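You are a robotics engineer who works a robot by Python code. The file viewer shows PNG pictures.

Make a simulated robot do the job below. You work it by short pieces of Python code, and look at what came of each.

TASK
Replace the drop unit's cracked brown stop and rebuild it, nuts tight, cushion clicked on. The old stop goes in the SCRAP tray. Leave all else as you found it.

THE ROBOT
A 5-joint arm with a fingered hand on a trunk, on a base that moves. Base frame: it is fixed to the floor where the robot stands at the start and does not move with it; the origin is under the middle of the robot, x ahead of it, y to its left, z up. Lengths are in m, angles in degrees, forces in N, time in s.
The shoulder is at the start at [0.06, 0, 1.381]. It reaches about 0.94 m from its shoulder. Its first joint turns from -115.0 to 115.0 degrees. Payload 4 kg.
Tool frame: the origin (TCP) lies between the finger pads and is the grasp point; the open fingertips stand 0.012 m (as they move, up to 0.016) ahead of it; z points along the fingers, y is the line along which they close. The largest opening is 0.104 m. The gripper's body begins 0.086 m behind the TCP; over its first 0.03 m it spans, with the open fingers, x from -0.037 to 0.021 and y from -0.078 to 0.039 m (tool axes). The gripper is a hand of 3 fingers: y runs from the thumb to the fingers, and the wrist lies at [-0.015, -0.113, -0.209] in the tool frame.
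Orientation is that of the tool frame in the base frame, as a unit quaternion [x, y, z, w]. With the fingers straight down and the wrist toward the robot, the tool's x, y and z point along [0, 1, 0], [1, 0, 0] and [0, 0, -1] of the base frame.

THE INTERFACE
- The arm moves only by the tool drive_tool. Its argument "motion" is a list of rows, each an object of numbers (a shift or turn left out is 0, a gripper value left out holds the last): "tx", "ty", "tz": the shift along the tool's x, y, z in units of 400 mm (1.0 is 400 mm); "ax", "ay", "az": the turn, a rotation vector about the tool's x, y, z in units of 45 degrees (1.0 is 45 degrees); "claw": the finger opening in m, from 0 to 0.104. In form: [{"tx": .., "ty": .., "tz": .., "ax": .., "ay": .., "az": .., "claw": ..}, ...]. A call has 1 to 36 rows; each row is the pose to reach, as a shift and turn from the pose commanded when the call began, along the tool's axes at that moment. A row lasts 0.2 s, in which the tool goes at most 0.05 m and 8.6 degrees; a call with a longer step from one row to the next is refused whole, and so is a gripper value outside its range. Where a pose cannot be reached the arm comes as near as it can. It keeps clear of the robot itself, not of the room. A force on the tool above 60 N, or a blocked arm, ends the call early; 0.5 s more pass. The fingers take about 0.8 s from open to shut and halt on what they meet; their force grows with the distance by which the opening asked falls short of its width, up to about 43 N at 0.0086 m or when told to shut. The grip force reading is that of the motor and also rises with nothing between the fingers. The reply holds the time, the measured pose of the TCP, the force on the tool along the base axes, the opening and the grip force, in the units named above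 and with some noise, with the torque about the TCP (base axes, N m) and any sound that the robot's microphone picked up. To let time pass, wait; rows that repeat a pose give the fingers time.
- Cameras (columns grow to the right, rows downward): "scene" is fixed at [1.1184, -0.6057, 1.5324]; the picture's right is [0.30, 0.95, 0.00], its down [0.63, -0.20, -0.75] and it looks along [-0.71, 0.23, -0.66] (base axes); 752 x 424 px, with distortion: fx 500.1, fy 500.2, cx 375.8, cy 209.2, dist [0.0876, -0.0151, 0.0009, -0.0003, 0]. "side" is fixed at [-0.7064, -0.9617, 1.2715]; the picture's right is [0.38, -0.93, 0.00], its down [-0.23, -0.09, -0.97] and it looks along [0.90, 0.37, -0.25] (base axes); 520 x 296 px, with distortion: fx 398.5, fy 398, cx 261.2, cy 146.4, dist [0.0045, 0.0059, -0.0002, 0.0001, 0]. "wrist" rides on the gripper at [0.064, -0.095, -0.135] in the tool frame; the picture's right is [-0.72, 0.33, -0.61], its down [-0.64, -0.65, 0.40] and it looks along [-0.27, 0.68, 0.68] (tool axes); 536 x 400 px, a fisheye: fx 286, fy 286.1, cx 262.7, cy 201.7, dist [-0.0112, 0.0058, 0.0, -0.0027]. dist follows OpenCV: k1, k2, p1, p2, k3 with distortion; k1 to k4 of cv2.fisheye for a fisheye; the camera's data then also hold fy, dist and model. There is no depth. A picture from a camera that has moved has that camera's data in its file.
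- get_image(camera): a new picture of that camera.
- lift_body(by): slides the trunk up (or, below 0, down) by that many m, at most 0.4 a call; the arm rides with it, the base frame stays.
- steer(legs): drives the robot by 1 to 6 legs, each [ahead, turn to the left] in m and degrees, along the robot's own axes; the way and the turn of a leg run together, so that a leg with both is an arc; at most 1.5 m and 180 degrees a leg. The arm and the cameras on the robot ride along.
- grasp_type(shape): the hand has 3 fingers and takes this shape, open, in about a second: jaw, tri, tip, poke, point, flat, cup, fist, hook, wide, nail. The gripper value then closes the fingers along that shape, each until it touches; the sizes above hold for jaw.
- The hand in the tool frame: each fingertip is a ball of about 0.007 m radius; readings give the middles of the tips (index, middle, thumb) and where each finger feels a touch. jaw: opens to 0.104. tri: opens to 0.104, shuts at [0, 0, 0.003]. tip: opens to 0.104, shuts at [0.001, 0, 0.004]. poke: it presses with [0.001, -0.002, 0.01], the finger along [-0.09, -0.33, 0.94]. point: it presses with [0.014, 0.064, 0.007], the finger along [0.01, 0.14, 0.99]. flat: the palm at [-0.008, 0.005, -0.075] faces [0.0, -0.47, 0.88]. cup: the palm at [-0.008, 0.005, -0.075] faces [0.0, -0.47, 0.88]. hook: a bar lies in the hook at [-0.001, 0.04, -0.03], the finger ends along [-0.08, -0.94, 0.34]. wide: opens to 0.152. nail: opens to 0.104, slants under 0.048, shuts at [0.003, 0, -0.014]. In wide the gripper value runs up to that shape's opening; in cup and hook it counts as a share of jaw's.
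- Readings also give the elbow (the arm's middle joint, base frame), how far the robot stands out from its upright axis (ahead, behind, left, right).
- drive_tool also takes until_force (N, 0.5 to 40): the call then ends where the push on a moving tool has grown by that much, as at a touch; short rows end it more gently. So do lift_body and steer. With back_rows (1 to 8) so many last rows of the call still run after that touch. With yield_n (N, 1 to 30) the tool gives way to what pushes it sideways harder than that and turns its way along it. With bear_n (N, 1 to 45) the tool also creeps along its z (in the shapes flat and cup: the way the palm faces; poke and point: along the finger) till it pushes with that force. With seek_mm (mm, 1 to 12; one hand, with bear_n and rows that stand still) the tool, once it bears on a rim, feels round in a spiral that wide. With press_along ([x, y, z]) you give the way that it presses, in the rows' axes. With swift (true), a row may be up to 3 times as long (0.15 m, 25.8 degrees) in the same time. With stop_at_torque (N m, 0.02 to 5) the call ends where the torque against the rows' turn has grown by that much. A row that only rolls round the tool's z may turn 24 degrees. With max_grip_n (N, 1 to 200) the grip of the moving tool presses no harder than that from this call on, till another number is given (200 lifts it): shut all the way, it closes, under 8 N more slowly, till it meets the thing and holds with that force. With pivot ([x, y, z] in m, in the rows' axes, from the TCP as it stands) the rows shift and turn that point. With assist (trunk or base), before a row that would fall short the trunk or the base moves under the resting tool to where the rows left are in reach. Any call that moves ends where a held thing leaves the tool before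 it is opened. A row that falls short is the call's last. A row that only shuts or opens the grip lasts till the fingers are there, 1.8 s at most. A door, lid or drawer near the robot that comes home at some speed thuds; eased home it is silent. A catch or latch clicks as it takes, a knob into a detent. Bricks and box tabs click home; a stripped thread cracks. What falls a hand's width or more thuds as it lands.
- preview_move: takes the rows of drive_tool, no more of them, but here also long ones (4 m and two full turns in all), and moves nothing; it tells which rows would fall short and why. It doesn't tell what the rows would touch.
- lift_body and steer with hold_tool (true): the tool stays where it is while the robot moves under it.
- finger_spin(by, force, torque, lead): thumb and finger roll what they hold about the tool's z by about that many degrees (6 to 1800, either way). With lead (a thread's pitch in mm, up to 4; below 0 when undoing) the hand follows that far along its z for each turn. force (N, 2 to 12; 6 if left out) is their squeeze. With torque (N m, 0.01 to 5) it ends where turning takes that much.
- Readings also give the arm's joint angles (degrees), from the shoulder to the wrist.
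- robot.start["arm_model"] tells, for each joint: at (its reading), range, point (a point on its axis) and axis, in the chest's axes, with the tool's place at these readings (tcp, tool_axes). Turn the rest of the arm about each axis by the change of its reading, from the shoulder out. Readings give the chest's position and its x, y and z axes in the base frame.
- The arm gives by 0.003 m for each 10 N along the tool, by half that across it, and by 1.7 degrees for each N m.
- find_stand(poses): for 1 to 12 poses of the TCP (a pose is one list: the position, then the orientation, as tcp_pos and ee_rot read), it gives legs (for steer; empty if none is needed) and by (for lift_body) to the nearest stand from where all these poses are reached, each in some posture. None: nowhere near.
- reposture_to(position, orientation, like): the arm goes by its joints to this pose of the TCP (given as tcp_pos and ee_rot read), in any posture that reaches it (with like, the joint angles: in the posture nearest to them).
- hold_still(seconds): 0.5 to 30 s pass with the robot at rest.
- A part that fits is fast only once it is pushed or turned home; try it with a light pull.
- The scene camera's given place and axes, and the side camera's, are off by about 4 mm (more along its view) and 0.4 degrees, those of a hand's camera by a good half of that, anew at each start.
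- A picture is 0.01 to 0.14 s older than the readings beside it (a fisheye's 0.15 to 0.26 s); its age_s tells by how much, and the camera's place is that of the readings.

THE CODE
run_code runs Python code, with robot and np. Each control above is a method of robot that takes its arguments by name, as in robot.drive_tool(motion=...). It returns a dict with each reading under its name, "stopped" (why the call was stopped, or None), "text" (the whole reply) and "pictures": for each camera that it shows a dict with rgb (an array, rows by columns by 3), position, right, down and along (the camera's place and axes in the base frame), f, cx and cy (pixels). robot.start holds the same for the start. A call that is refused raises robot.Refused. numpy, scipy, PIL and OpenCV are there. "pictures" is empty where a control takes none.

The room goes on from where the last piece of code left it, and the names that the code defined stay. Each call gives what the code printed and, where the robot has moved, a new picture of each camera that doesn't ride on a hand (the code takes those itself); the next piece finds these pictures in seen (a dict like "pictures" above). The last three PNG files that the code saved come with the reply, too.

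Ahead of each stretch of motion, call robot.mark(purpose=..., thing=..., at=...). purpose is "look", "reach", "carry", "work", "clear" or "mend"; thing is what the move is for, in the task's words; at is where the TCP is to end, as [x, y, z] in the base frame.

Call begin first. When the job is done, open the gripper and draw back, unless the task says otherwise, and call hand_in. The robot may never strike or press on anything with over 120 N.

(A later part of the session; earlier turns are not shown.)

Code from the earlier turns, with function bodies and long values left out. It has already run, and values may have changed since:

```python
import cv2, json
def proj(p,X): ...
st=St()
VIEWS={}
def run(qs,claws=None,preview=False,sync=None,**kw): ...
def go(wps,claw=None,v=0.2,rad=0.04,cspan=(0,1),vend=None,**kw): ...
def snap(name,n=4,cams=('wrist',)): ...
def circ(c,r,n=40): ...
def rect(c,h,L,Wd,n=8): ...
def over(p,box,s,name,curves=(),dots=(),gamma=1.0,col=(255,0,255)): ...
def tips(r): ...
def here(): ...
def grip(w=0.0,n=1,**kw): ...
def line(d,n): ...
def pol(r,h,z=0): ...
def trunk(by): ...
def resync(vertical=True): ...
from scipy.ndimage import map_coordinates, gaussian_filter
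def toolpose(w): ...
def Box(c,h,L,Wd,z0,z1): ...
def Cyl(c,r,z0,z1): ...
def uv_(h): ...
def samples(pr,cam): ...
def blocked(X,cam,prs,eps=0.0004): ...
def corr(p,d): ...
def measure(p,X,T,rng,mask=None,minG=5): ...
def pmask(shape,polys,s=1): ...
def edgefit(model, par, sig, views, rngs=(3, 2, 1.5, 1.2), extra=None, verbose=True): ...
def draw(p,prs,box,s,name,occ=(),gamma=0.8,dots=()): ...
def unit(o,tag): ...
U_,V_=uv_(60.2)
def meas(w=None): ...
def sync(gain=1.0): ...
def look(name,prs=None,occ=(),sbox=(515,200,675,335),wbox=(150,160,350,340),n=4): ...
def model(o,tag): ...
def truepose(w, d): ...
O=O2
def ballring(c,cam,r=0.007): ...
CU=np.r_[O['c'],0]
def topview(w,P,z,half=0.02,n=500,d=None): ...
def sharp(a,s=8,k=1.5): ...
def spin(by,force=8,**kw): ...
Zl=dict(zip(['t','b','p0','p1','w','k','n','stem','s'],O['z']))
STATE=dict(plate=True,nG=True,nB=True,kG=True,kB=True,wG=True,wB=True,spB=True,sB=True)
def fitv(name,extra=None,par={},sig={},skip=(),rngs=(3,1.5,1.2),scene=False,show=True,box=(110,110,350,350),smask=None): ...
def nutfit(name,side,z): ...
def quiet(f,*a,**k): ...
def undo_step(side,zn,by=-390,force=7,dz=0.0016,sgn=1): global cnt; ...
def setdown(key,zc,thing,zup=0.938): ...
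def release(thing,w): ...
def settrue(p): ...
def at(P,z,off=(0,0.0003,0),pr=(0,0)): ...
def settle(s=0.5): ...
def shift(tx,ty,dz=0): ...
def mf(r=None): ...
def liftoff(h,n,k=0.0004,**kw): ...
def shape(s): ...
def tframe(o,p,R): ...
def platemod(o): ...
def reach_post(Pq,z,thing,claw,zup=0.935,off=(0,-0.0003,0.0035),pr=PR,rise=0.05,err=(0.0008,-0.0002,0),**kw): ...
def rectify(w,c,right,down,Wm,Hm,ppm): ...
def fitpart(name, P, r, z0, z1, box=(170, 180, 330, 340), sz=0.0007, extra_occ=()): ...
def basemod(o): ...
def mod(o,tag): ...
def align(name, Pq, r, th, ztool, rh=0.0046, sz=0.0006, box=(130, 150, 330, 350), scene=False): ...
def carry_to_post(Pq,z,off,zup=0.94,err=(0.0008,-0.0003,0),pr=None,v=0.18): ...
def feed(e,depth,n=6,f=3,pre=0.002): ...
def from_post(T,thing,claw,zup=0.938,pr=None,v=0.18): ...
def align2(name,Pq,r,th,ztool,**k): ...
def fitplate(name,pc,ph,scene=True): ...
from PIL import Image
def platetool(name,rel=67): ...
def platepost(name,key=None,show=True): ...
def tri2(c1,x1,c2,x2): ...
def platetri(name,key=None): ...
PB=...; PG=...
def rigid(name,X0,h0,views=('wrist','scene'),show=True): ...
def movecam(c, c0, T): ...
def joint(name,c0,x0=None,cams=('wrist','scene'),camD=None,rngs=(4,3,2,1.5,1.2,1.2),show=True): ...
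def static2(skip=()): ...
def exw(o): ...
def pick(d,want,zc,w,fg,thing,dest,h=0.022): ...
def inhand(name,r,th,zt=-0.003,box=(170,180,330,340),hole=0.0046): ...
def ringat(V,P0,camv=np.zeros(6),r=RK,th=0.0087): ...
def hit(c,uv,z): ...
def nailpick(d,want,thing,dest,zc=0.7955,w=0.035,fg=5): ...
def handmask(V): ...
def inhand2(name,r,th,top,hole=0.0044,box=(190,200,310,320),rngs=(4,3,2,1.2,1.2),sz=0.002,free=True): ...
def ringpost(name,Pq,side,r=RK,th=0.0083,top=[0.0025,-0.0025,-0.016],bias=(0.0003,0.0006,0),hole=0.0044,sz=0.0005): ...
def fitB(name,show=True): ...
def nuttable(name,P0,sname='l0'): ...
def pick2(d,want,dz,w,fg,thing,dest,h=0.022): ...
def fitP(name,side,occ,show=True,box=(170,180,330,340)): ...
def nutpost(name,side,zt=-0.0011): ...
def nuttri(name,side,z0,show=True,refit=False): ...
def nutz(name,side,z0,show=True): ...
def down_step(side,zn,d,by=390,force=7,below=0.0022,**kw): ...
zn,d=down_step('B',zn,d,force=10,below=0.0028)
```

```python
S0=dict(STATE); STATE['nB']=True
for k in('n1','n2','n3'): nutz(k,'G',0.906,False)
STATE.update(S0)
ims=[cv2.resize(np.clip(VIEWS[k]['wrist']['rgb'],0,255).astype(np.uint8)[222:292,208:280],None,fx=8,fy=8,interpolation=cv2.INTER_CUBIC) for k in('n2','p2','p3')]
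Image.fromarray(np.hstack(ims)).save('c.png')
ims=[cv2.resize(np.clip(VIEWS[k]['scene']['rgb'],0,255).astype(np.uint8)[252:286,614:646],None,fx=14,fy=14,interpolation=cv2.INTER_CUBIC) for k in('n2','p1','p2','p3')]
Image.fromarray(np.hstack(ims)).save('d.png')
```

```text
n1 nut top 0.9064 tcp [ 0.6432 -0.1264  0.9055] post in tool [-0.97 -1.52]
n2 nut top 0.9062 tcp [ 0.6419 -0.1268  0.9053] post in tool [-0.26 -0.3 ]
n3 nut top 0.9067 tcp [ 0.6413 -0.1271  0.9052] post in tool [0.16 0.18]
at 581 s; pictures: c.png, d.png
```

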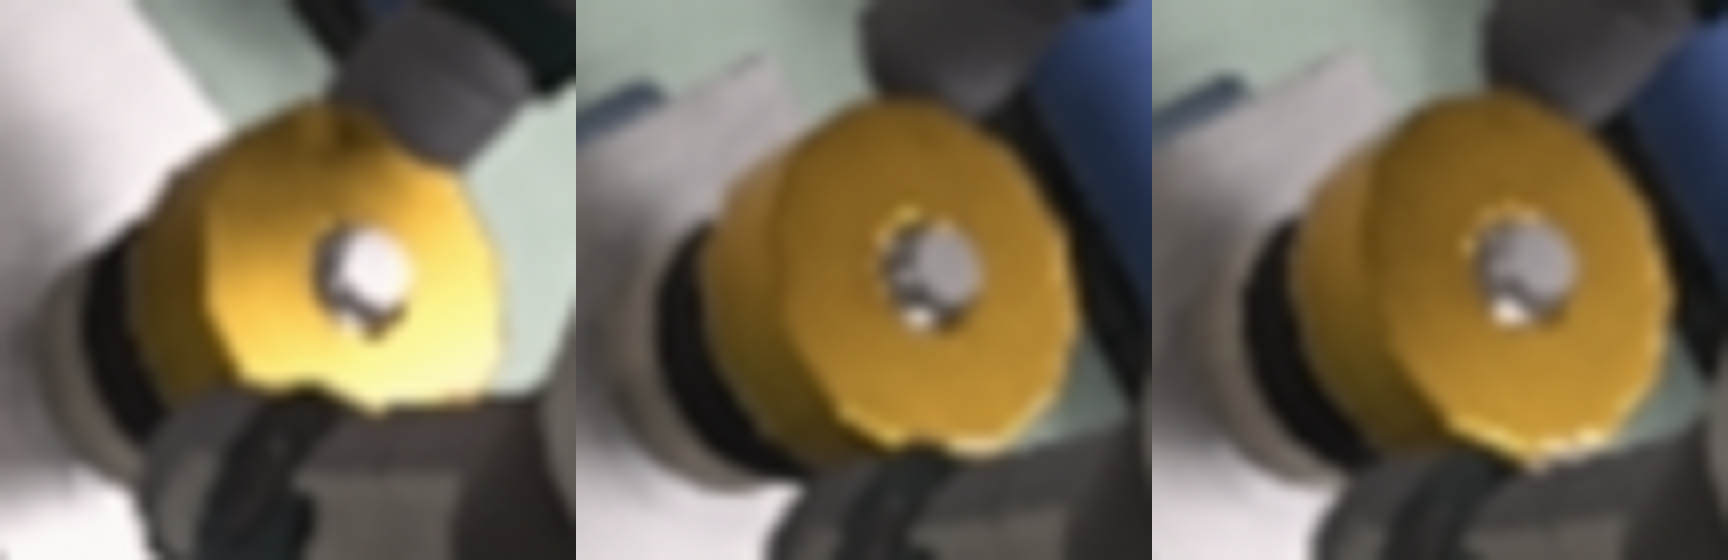

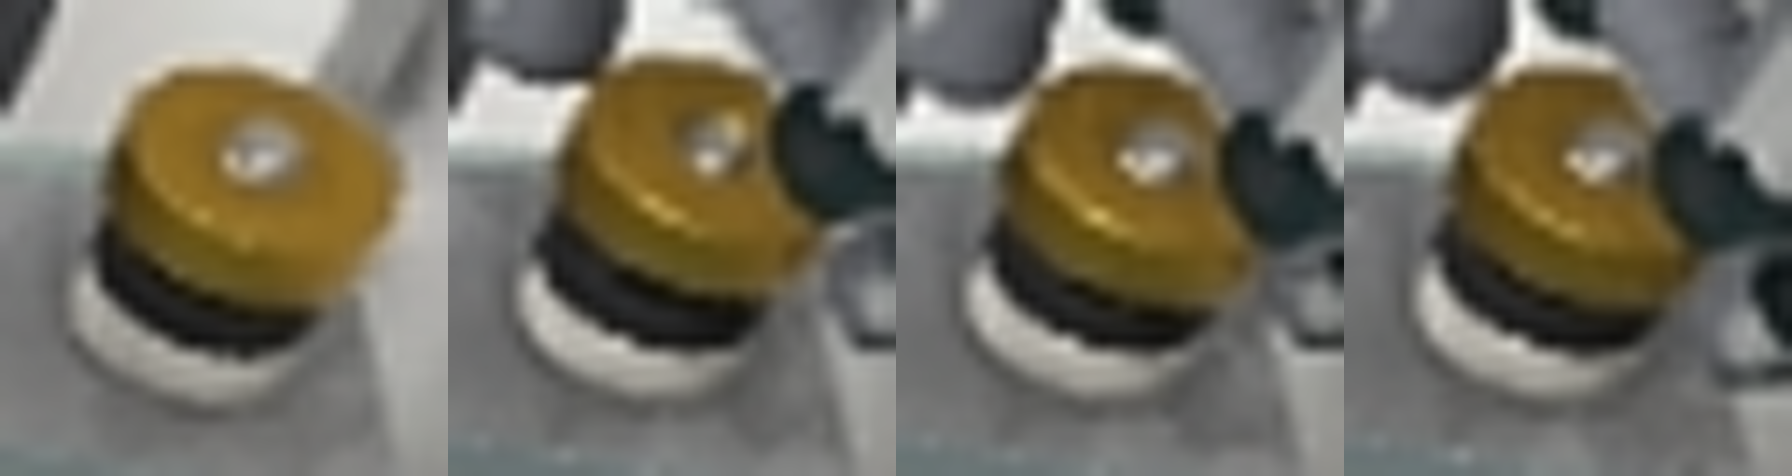

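```python
def nutscene(name,side,z0=0.9062,maskhand=True):
    V=VIEWS[name]; s=V['scene']; Pq=PB if side=='B' else PG; cs=corr(s,O['camS'])
    # yellowness map: edges of the brass only
    im=s['rgb'].astype(float); yl=np.clip(((im[...,0]+im[...,1])/2-im[...,2])/(im.sum(2)/3+20),0,None)
    t=np.radians(np.arange(-180,180,6)); out=[]
    c=proj(cs,np.r_[Pq[:2],z0-0.005][None])[0]
    for a in np.radians(np.r_[np.arange(-135,-84,5),np.arange(80,141,5)]):
        rr=np.arange(4,14,0.05); v=map_coordinates(yl,[c[1]+rr*np.sin(a),c[0]+rr*np.cos(a)],order=3); h=(np.median(v[:20])+np.median(v[-30:]))/2
        i=np.where(v>h)[0].max(); out.append(rr[i])
    out=np.array(out); return out[:11].mean().round(2),out[11:].mean().round(2)
for k in('v7','n1','n2','n3','n5','g2','n8','m3','p0','p1','p2','p3'): print(k,nutscene(k,'B'))
```

```text
v7 (np.float64(8.8), np.float64(9.03))
n1 (np.float64(8.77), np.float64(9.05))
n2 (np.float64(8.76), np.float64(9.16))
n3 (np.float64(8.77), np.float64(9.15))
n5 (np.float64(8.76), np.float64(8.88))
g2 (np.float64(8.78), np.float64(9.09))
n8 (np.float64(10.06), np.float64(6.97))
m3 (np.float64(10.26), np.float64(6.53))
p0 (np.float64(9.81), np.float64(6.81))
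p1 (np.float64(9.43), np.float64(7.45))
p2 (np.float64(8.76), np.float64(8.69))
p3 (np.float64(8.76), np.float64(8.58))
at 581 s; pictures: none, as the robot has not moved
```

```python
STATE['nB']=True; Zl['n']=0.9063
s=corr(VIEWS['p3']['scene'],O['camS'])
def mod(o,t): return [Cyl(o['c'],0.0142,0.8035,0.8147),Cyl(o['c'],0.004,0.8147,0.8149)],[]
o=edgefit(mod,dict(c=np.array([0.5245,-0.326]),camS=O['camS']),dict(c=.003),[(VIEWS['p3']['scene'],['camS'],None,'s')],rngs=(2,1.5,1.2))
cN=o['c']
T=at(cN,0.829,(0,0.0002,0),(0,0))+np.array([0.0007,-0.0002,0])
robot.mark(purpose='reach',thing='nut',at=[T[0],T[1],0.813])
p=st.p.copy(); a=np.r_[p[:2],0.942]; b=np.r_[T[:2],0.942]; ua=(a-CU)@U_; ub=(b-CU)@U_; f=(ua+0.085)/(ua-ub)
go([a,a+(b-a)*f,np.r_[T[:2],0.875],T],rad=[0.014,0.04,0.025],v=0.19,claw=0.042,cspan=(0,0.15))
settle(); snap('q0',4,cams=('wrist','scene','side'))
d,o=nuttable('q0',cN,'p3')
```

```text
[('s', 110, 0.18)]
c [ 0.5247 -0.3252] +- [0.0003 0.0002]
t 584.7 tcp [ 0.5249 -0.325   0.8293] d(mm) [-0.3  0.2  0.3] dR [-0.1  0.1  0.2] F [0.1, 0.4, -0.1] T [0.0, -0.03, -0.01] w 0.0414 g 0.0 stop None
    fingertips: [[0.0, 0.0285, 0.0031], [-0.0095, -0.0036, -0.0477], [0.0, -0.0279, 0.003]]
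    joints allow a turn about the tool's z of: [0.0, 0.0]
t 585.2 tcp [ 0.5249 -0.3253  0.8296] d(mm) [-0.3 -0.1  0.6] dR [-0.2  0.1  0.1] F [-0.8, -0.1, 0.1] T [0.01, 0.0, 0.0] w 0.0414 g 0.0 stop None
    mean force: [-0.17, -0.43, 0.1]
    fingertips: [[0.0, 0.0285, 0.0031], [-0.0095, -0.0036, -0.0477], [0.0, -0.0279, 0.003]]
[('w', 83, 0.32), ('s', 110, 0.19)]
c [ 0.5241 -0.3248] +- [0.0004 0.0003]
r 0.014236150416072502 +- [0.0001]
z0 0.8025884155759703 +- [0.0007]
z1 0.8138130964001428 +- [0.0005]
tcp [ 0.5247 -0.3244  0.8291] in tool [-0.7 -0.2  0. ] top below tcp 0.015261816092235647
at 585 s; pictures: scene, side, a.png, b.png
```

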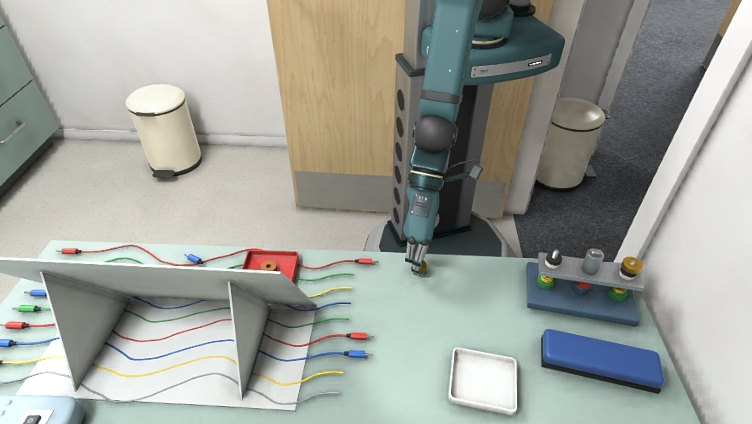

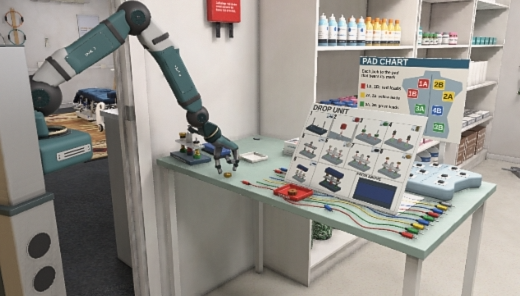

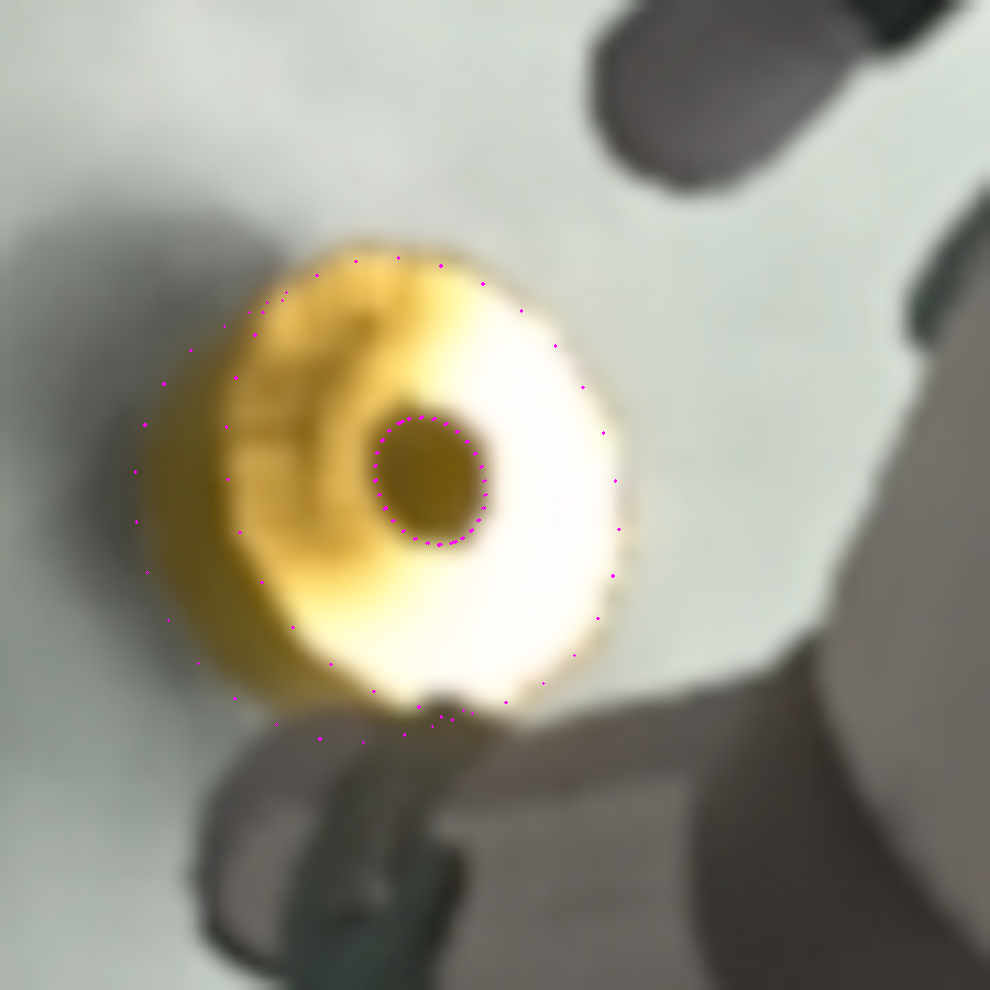

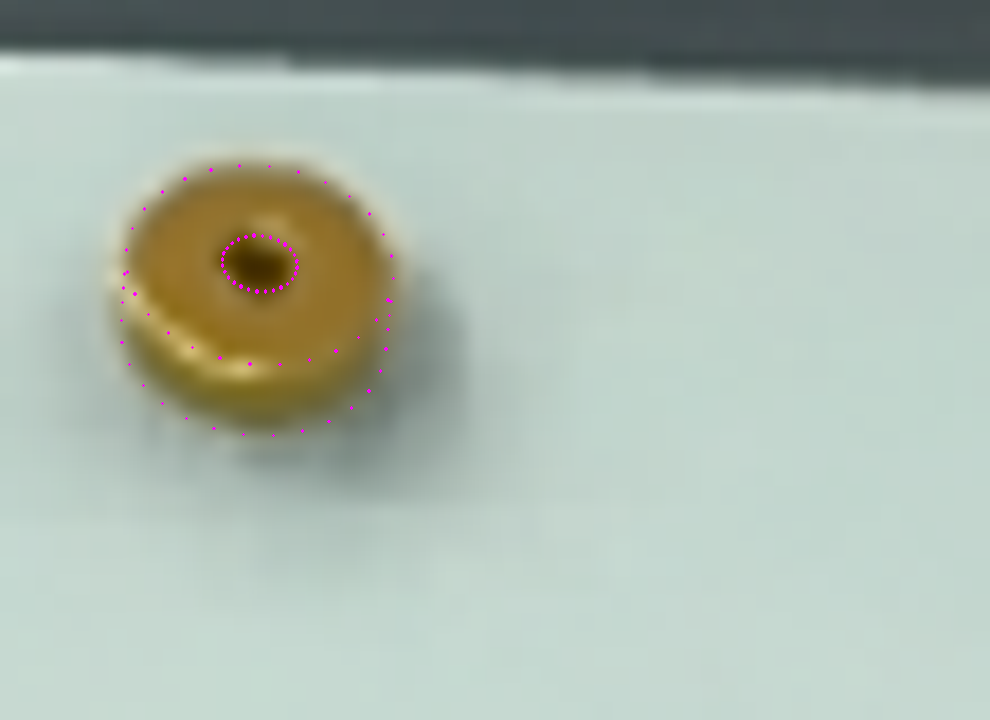

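```python
pick2(d,(0,0.0),-0.0160,0.040,8,'nut',[PG[0],PG[1],0.909])
snap('q1',4,cams=('wrist','scene','side'))
t,nt=inhand2('q1',0.0143,0.010,[0,-0.001,-0.0015],hole=0.004,sz=0.0007)
```

```text
t 586.4 tcp [ 0.5235 -0.3264  0.8148] d(mm) [-1.1 -0.7  1.8] dR [-0.1  0.1  0.1] F [0.5, -0.5, -0.3] T [0.0, 0.02, -0.01] w 0.0411 g 0.0 stop None
    fingertips: [[0.0001, 0.0277, 0.0037], [-0.0095, -0.0036, -0.0477], [0.0, -0.0279, 0.003]]
    joints allow a turn about the tool's z of: [0.0, 0.0]
t 587.9 tcp [ 0.5235 -0.3264  0.8145] d(mm) [-1.1 -0.7  1.5] dR [-0.1  0.1  0.1] F [0.3, -0.7, -0.4] T [0.02, 0.0, -0.02] w 0.0255 g 7.7 stop None
    mean force: [-0.02, 0.22, 0.19]
    fingertips: [[0.0002, 0.0198, 0.0041], [-0.0091, -0.0042, -0.0528], [-0.0008, -0.019, 0.0033]]
    touch: [[-0.0011, 0.0155, 0.004], -, [0.0005, -0.0127, 0.0029]]
    joints allow a turn about the tool's z of: [0.0, 0.0]
F [-0.02  0.22  0.19]
t 589.0 tcp [ 0.5228 -0.3255  0.8369] d(mm) [-1.8  0.1  1.9] dR [-0.1  0.2  0.1] F [-0.1, 1.4, -0.5] T [0.03, 0.0, -0.01] w 0.0238 g 7.9 stop None
    fingertips: [[0.0002, 0.0198, 0.0041], [-0.0095, -0.0029, -0.0582], [0.0001, -0.0184, 0.003]]
    touch: [[-0.0011, 0.0149, 0.0045], -, [0.0006, -0.0129, 0.0026]]
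    joints allow a turn about the tool's z of: [0.0, 0.0]
q1 75 top in tool [ 0.9  -0.91 -1.65] normal in tool [-3.5 -5.9] bottom [1.5  0.12 8.28] sd [0.21 0.47 0.62] [1.5 1.9]
at 589 s; pictures: scene, side, a.png
```

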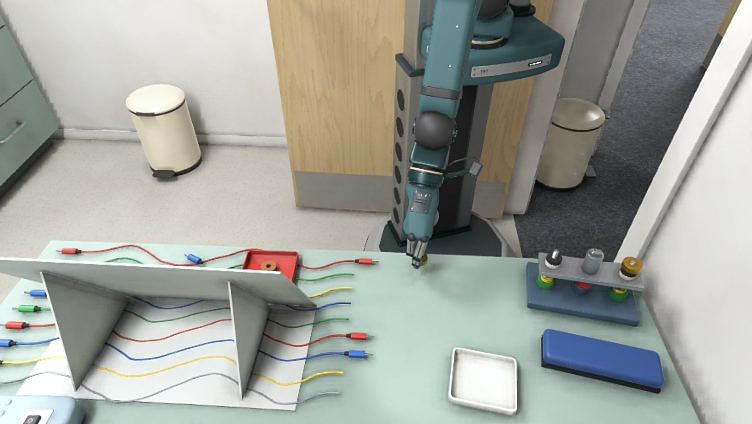

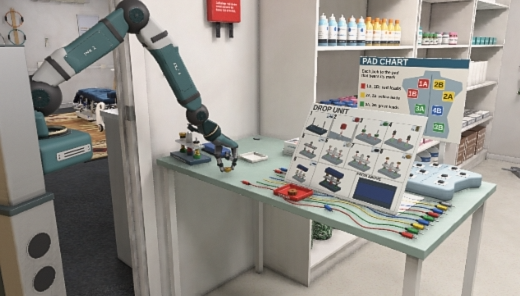

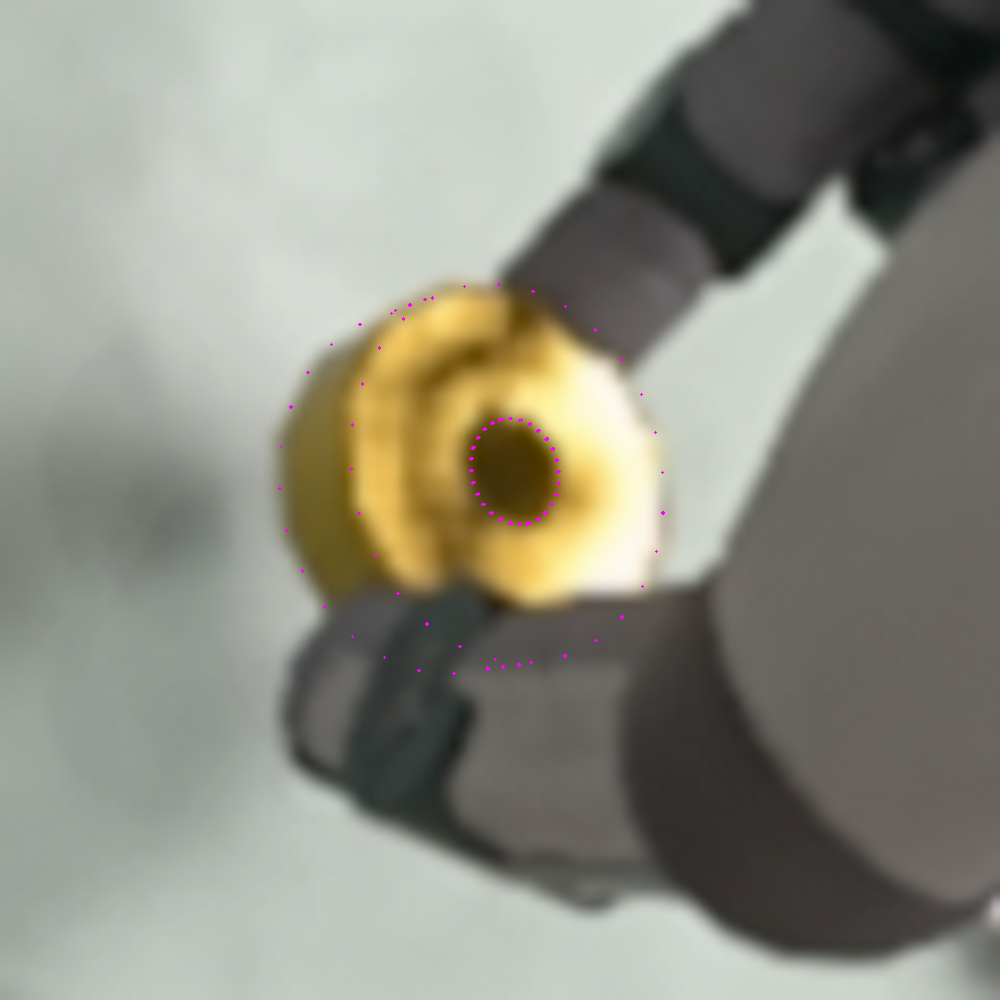

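```python
carry_to_post(PG,0.927,(0.0002,0.0002,0.011),zup=0.938,err=(-0.0003,0.0003,0),v=0.17)
if not st.r['stopped']:
    settle(); d,t,nt=nutpost('q2','G',zt=-0.0005)
    nuttri('g1','G',0.911,False,True); nuttri('g2','G',0.926,False,True)
    e,zn=nuttri('q2','G',VIEWS['q2']['true'][0][2]+0.0005)
```

```text
t 591.6 tcp [ 0.6419 -0.1258  0.9264] d(mm) [ 0.3  1.6 -0.6] dR [ 0.1  0.1 -0. ] F [0.1, -0.2, -0.7] T [0.01, -0.01, 0.02] w 0.0235 g 8.2 stop None
    fingertips: [[0.0002, 0.0198, 0.0041], [-0.0095, -0.0029, -0.0582], [0.0001, -0.0184, 0.003]]
    touch: [[-0.0009, 0.0152, 0.0045], -, [0.0005, -0.0131, 0.003]]
    joints allow a turn about the tool's z of: [0.0, 0.0]
t 592.1 tcp [ 0.6419 -0.1258  0.9265] d(mm) [ 0.3  1.6 -0.5] dR [ 0.1  0.1 -0. ] F [-0.1, 0.1, -0.1] T [0.0, 0.01, -0.01] w 0.0249 g 7.6 stop None
    mean force: [-0.23, 0.25, -0.42]
    fingertips: [[0.0002, 0.0198, 0.0041], [-0.009, -0.0018, -0.0584], [-0.0008, -0.018, 0.0031]]
    touch: [[-0.0011, 0.0156, 0.0041], -, [0.0001, -0.0128, 0.003]]
cam-derived tcp [ 0.6416 -0.1248  0.9262]
q2 85 top in tool [ 0.7  -0.2  -0.62] normal in tool [-0.2 -2.1] bottom [0.73 0.17 9.37] sd [0.29 0.29 0.47] [1.2 1.6]
q2 true [ 0.6417 -0.1253  0.9272] true-cmd [0.1 2.1 0.2] post in tool [-1.63  0.24 19.17]
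post - nut top (tool mm) [-2.33  0.44] post - nut bottom [-2.37 -0.04]
g1 true [ 0.6415 -0.1271  0.9118] true-cmd [-0.5  0.4  0.1] post in tool [ 0.15 -0.04  3.81]
g1 nut top 0.9118 r 0.0143 need world [ 0.38 -0.33] top in tool [ 0.37 -0.49 -0.  ]
g2 true [ 0.642  -0.1271  0.925 ] true-cmd [ 0.   0.4 -0.7] post in tool [ 0.04 -0.47 17.02]
g2 nut top 0.9260 r 0.0143 need world [-0.05 -0.9 ] top in tool [ 0.88 -0.67 -1.01]
q2 nut top 0.9278 r 0.0143 need world [-0.12 -2.38] top in tool [ 0.7  -0.25 -0.66]
at 592 s; pictures: scene, side, c.png, a.png, b.png
```

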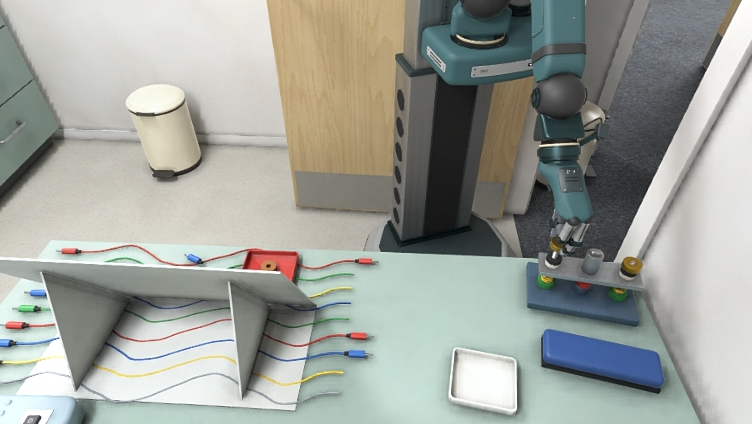

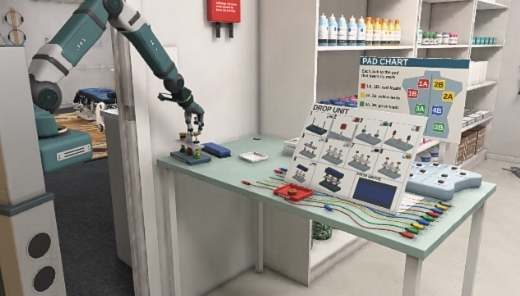

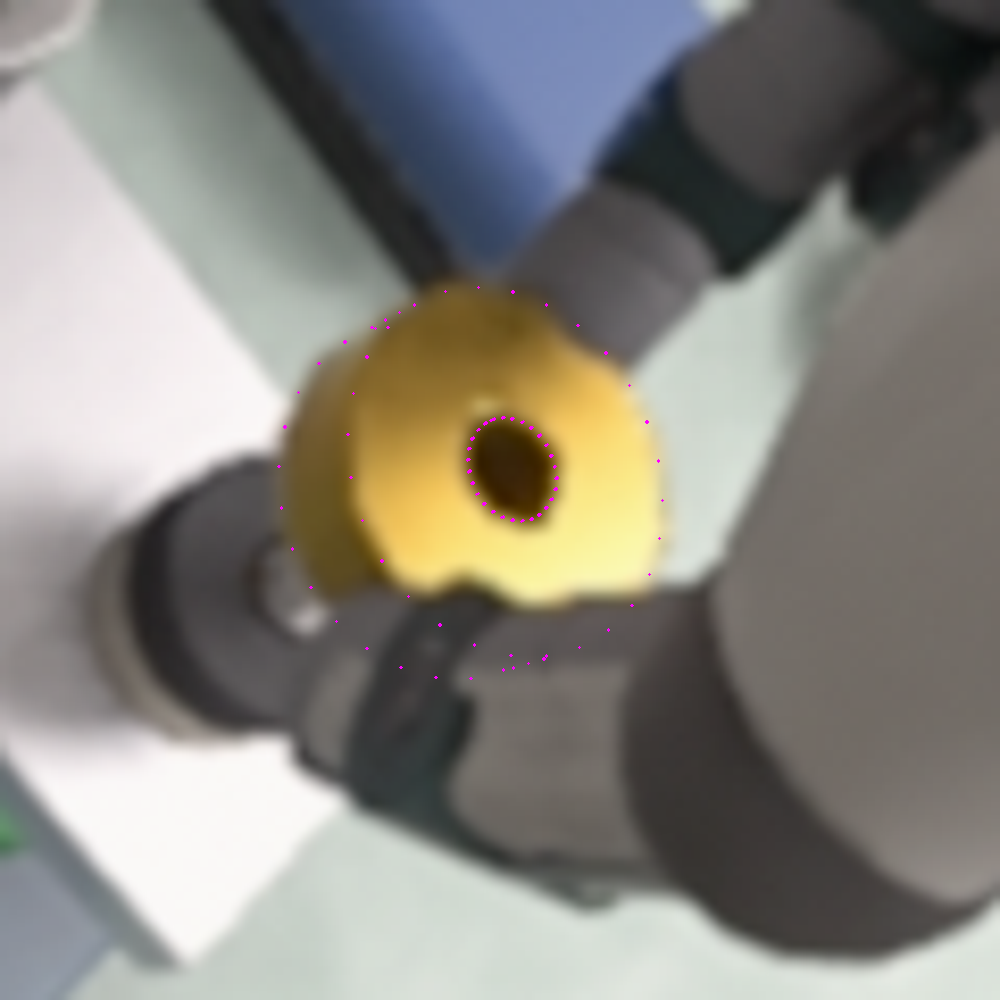

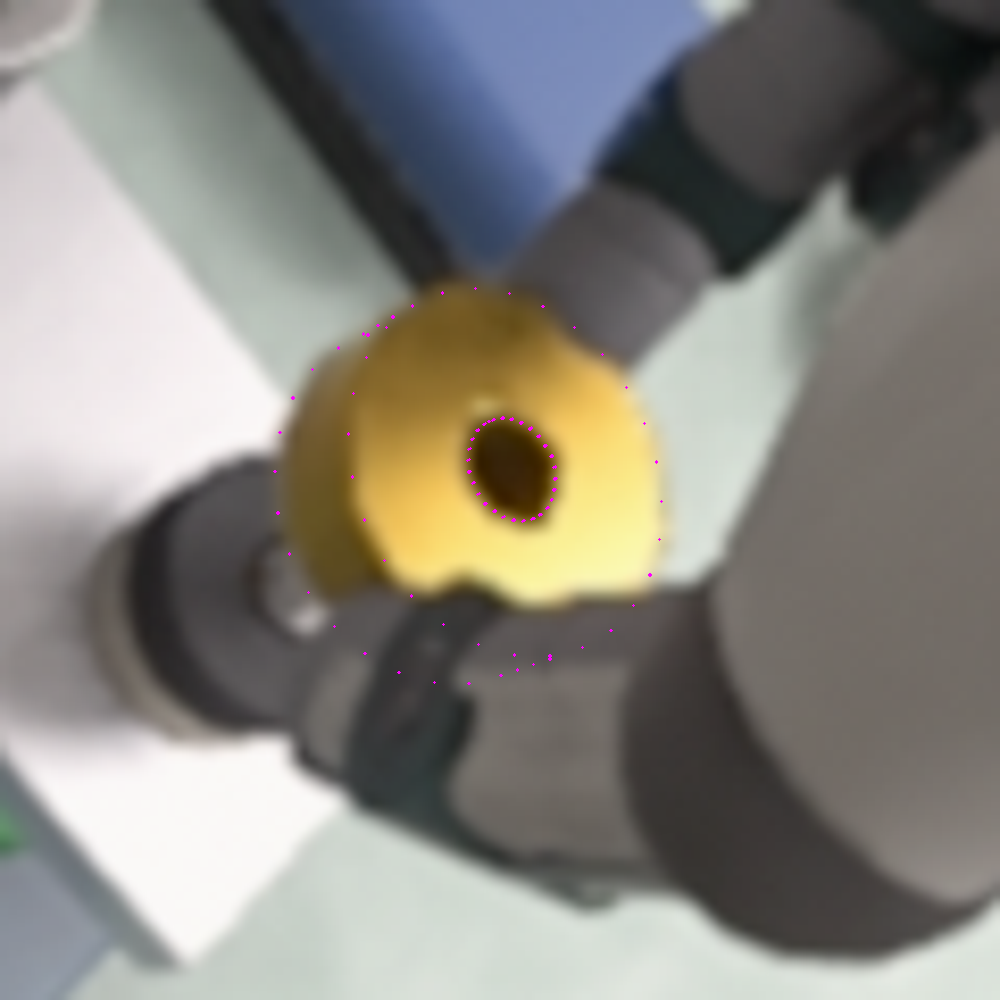

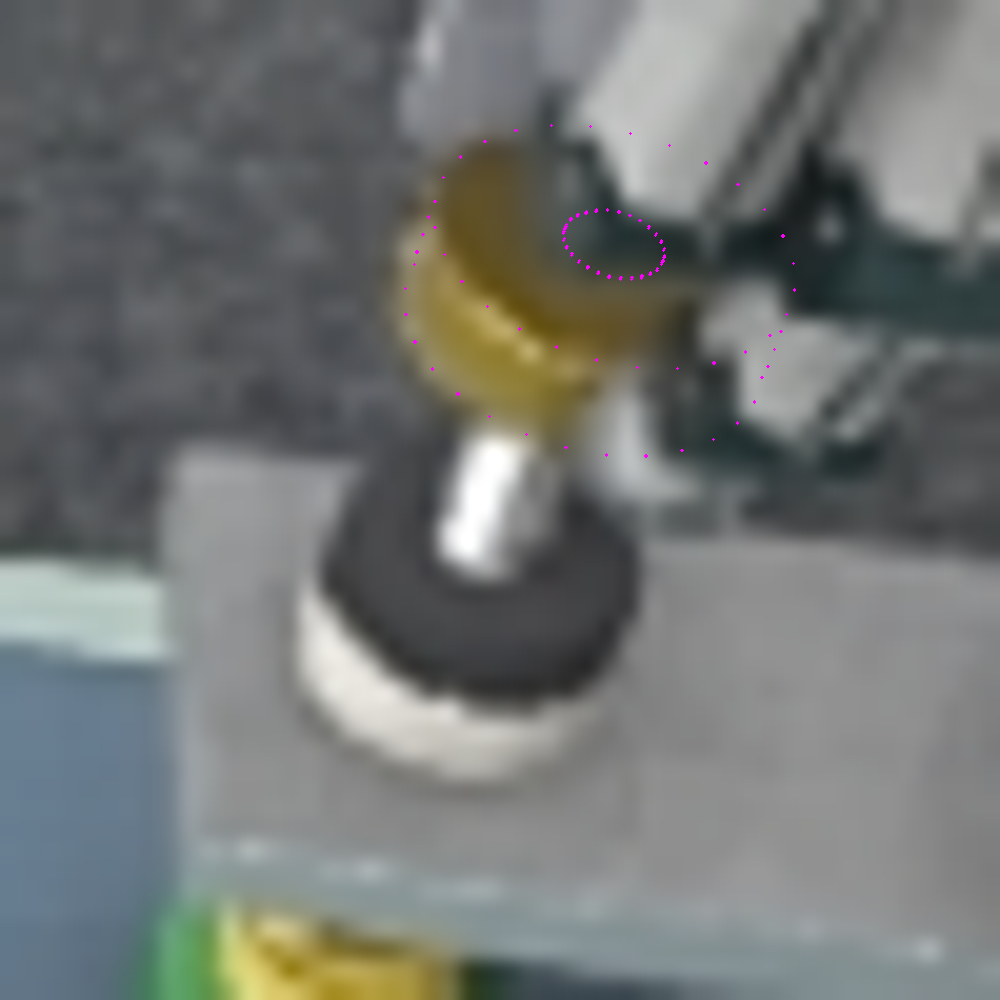

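```python
run([here()+np.r_[-0.0004,-0.0019,-0.002,0,0]]); settle()
snap('q3',4,cams=('wrist','scene','side')); e,zn=nuttri('q3','G',0.9258,refit=True,show=False)
e=e-[0.00035,-0.00035]; print('residual',e*1000)
if np.hypot(*e)<0.0016:
    e=np.where(abs(e)>0.0004,e,0)
    r=run([here()+np.r_[e,-z,0,0] for z in (0.001,0.003,0.005,0.008,0.011,0.014,0.016,0.018)],until_force=3)
    settle(); snap('q4',4,cams=('wrist','scene','side'))
    e,zn=nuttri('q4','G',st.p[2]+0.001,refit=True)
```

```text
t 592.7 tcp [ 0.6412 -0.1284  0.9243] d(mm) [ 0.   0.9 -0.7] dR [0.  0.2 0.2] F [-0.7, 0.0, -1.3] T [0.01, 0.02, 0.0] w 0.0249 g 8.1 stop None
    fingertips: [[0.0002, 0.0198, 0.0041], [-0.009, -0.0018, -0.0584], [-0.0008, -0.018, 0.0031]]
    touch: [[-0.001, 0.0149, 0.0038], -, [0.0001, -0.0138, 0.003]]
    joints allow a turn about the tool's z of: [0.0, 0.0]
t 593.2 tcp [ 0.6412 -0.1285  0.9243] d(mm) [ 0.   0.8 -0.7] dR [0.  0.2 0. ] F [0.1, 0.6, -0.6] T [-0.03, -0.01, -0.01] w 0.0249 g 8.3 stop None
    mean force: [-0.24, 0.16, -0.18]
    fingertips: [[0.0002, 0.0198, 0.0041], [-0.009, -0.0018, -0.0584], [-0.0008, -0.018, 0.0031]]
    touch: [[-0.001, 0.0146, 0.0042], -, [-0.0009, -0.0127, 0.0033]]
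q3 true [ 0.641  -0.1276  0.9251] true-cmd [-0.1  1.7  0.1] post in tool [ 0.82  0.33 17.14]
q3 nut top 0.9262 r 0.0143 need world [0.85 0.46] top in tool [ 0.1  -0.41 -1.09]
residual [0.5046 0.8142]
t 594.7 tcp [ 0.6423 -0.1283  0.9206] d(mm) [ 0.6  0.2 13.6] dR [0.  0.2 0.1] F [1.2, 0.2, -0.7] T [-0.01, -0.04, -0.01] w 0.0248 g 8.0 stop stopped in row 5: the force on the tool changed by as much as was asked; the commanded pose now lies on the row's line, as far along as the tool got
    fingertips: [[0.0002, 0.0198, 0.0041], [-0.009, -0.0018, -0.0584], [-0.0003, -0.0185, 0.0027]]
    touch: [[-0.0016, 0.0148, 0.0037], -, [0.0011, -0.0135, 0.0029]]
    joints allow a turn about the tool's z of: [0.0, 0.0]
    stopped in row 5: the force on the tool changed by as much as was asked; the commanded pose now lies on the row's line, as far along as the tool got
t 595.2 tcp [ 0.6423 -0.1283  0.9207] d(mm) [0.6 0.2 0.1] dR [0.  0.2 0.1] F [0.3, 0.1, -1.0] T [0.02, 0.0, 0.02] w 0.0248 g 8.3 stop None
    mean force: [0.98, -0.28, -1.02]
    fingertips: [[0.0002, 0.0198, 0.0041], [-0.009, -0.0018, -0.0584], [-0.0003, -0.0185, 0.0027]]
    touch: [[-0.0009, 0.014, 0.004], -, [0.0005, -0.0132, 0.0028]]
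q4 true [ 0.6411 -0.1273  0.9206] true-cmd [-0.6  1.1  0. ] post in tool [ 0.5   0.35 12.63]
q4 nut top 0.9218 r 0.0144 need world [ 0.66 -0.58] top in tool [ 0.89 -0.45 -1.18]
at 595 s; pictures: scene, side, a.png, b.png
```

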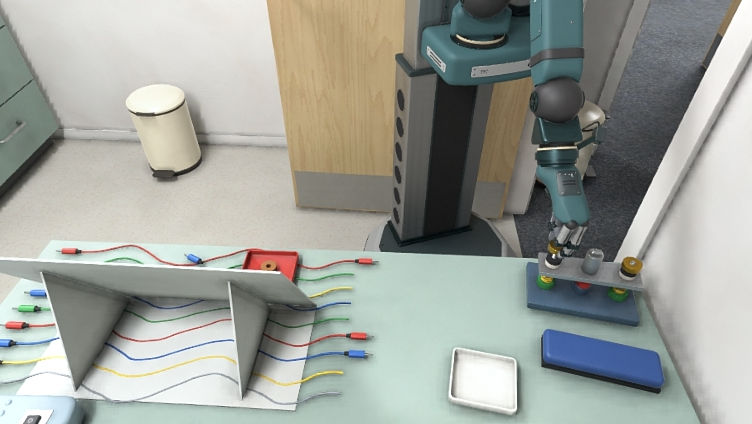

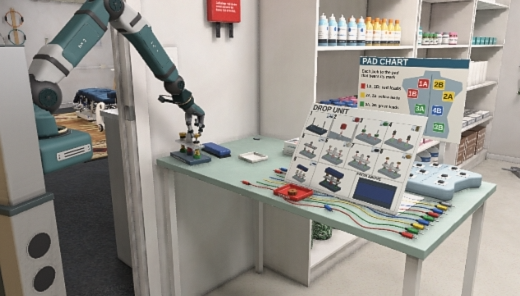

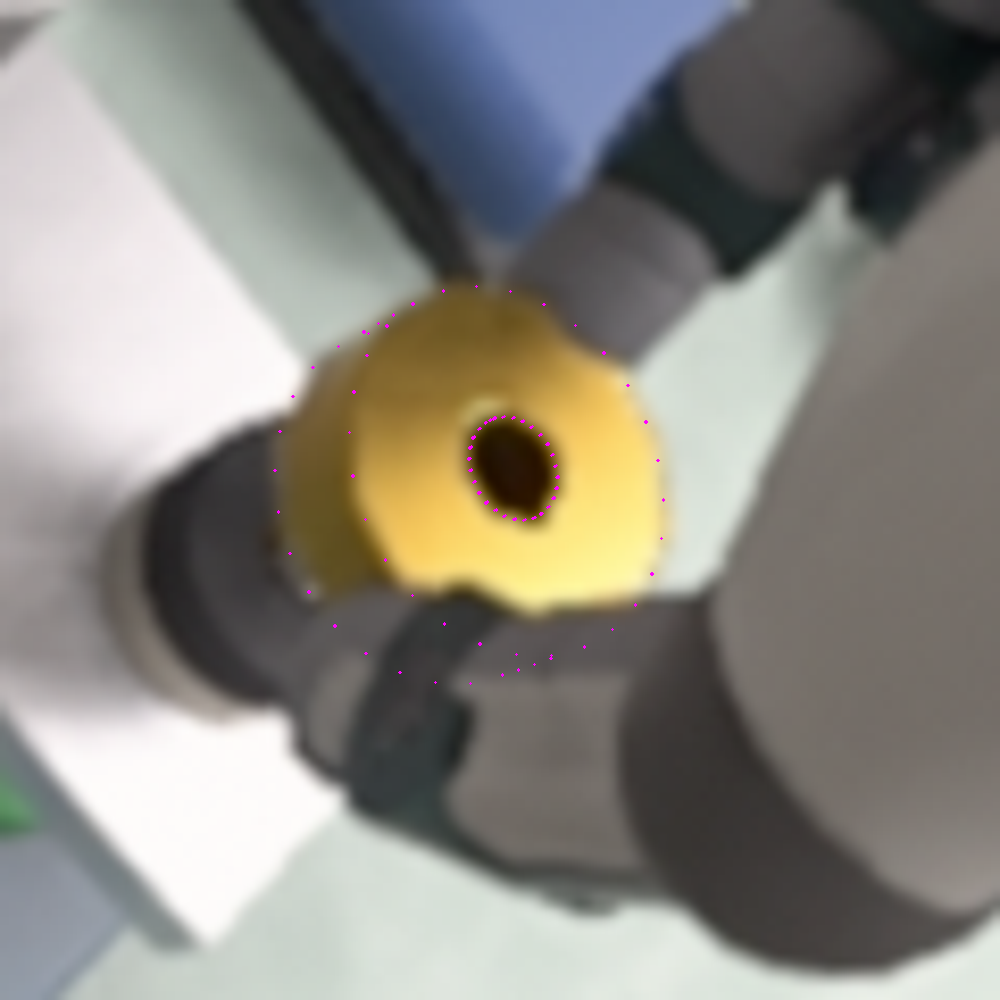

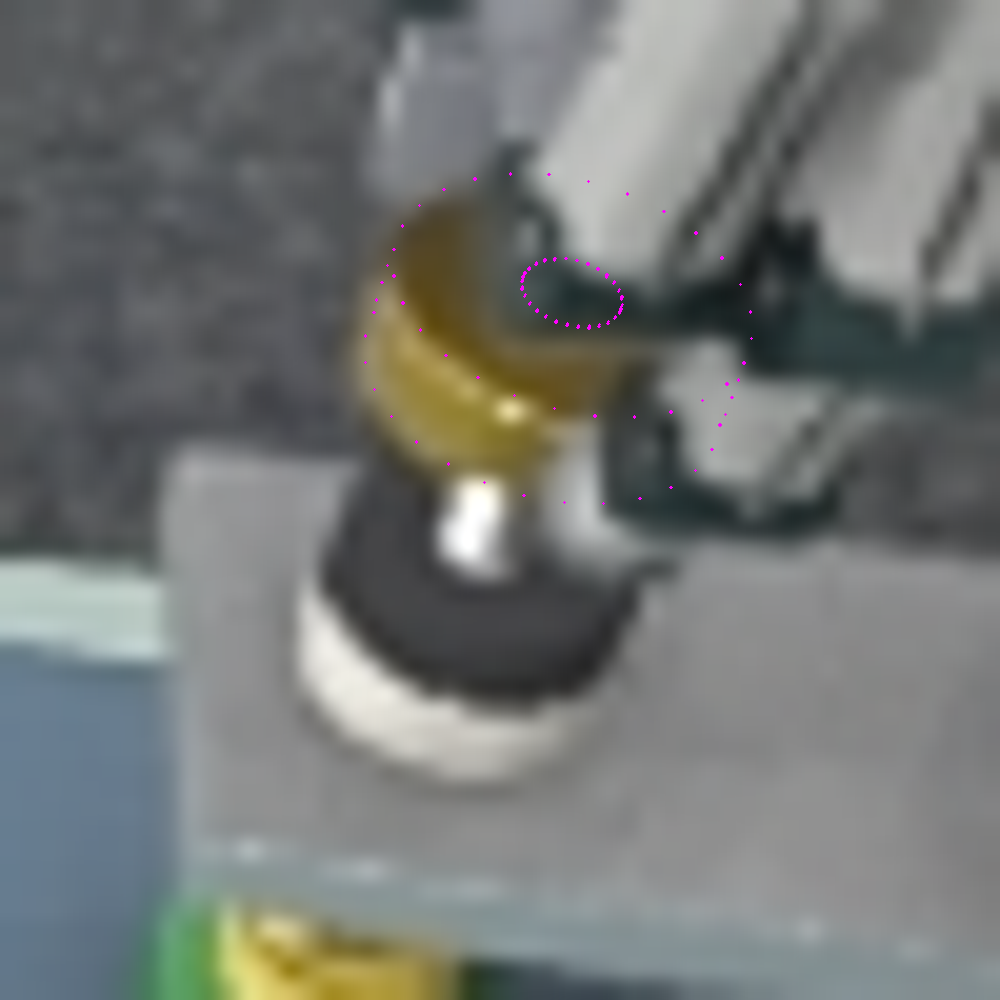

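```python
run([here()+np.r_[0.0006,-0.0003,0,0,0]])
r=run([here()+np.r_[0,0,-z,0,0] for z in (0.002,0.004,0.006,0.008,0.010,0.012,0.0135)],until_force=3.5)
settle(); snap('q5',4,cams=('wrist','scene','side'))
e,zn=nuttri('q5','G',st.p[2]+0.001,refit=True)
```

```text
t 595.8 tcp [ 0.6402 -0.1281  0.9205] d(mm) [-2.1  0.7 -0.1] dR [0.  0.2 0.1] F [0.0, 0.6, -1.1] T [-0.04, 0.0, 0.01] w 0.0244 g 8.1 stop None
    fingertips: [[0.0002, 0.0198, 0.0041], [-0.009, -0.0018, -0.0584], [-0.0003, -0.0185, 0.0027]]
    touch: [[-0.0016, 0.0157, 0.0039], -, [0.0013, -0.0133, 0.0032]]
    joints allow a turn about the tool's z of: [0.0, 0.0]
t 598.0 tcp [ 0.6415 -0.1287  0.9103] d(mm) [-0.8  0.1  3.2] dR [0.  0.2 0.1] F [0.2, -0.8, 0.8] T [-0.01, 0.01, 0.03] w 0.0243 g 7.9 stop stopped in row 7: the force on the tool changed by as much as was asked; the commanded pose now lies on the row's line, as far along as the tool got
    fingertips: [[0.0002, 0.0198, 0.0041], [-0.009, -0.0018, -0.0584], [0.0001, -0.0196, 0.003]]
    touch: [[-0.0012, 0.0155, 0.0043], -, [0.0013, -0.0128, 0.0033]]
    joints allow a turn about the tool's z of: [0.0, 0.0]
    stopped in row 7: the force on the tool changed by as much as was asked; the commanded pose now lies on the row's line, as far along as the tool got
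t 598.5 tcp [ 0.6414 -0.1289  0.9105] d(mm) [-0.9 -0.1  0.2] dR [ 0.   0.2 -0.1] F [1.0, 2.2, 0.8] T [0.01, -0.02, -0.02] w 0.0241 g 8.0 stop None
    mean force: [0.89, 1.08, 1.12]
    fingertips: [[0.0002, 0.0198, 0.0041], [-0.009, -0.0018, -0.0584], [0.0001, -0.0196, 0.003]]
    touch: [[-0.001, 0.0143, 0.004], -, [-0.0004, -0.0125, 0.0023]]
q5 true [ 0.6419 -0.1277  0.91  ] true-cmd [-0.3  1.1 -0.3] post in tool [ 0.6  -0.58  2.04]
q5 nut top 0.9117 r 0.0144 need world [ 0.1  -0.09] top in tool [ 0.65 -0.7  -1.67]
at 598 s; pictures: scene, side, a.png, b.png
```

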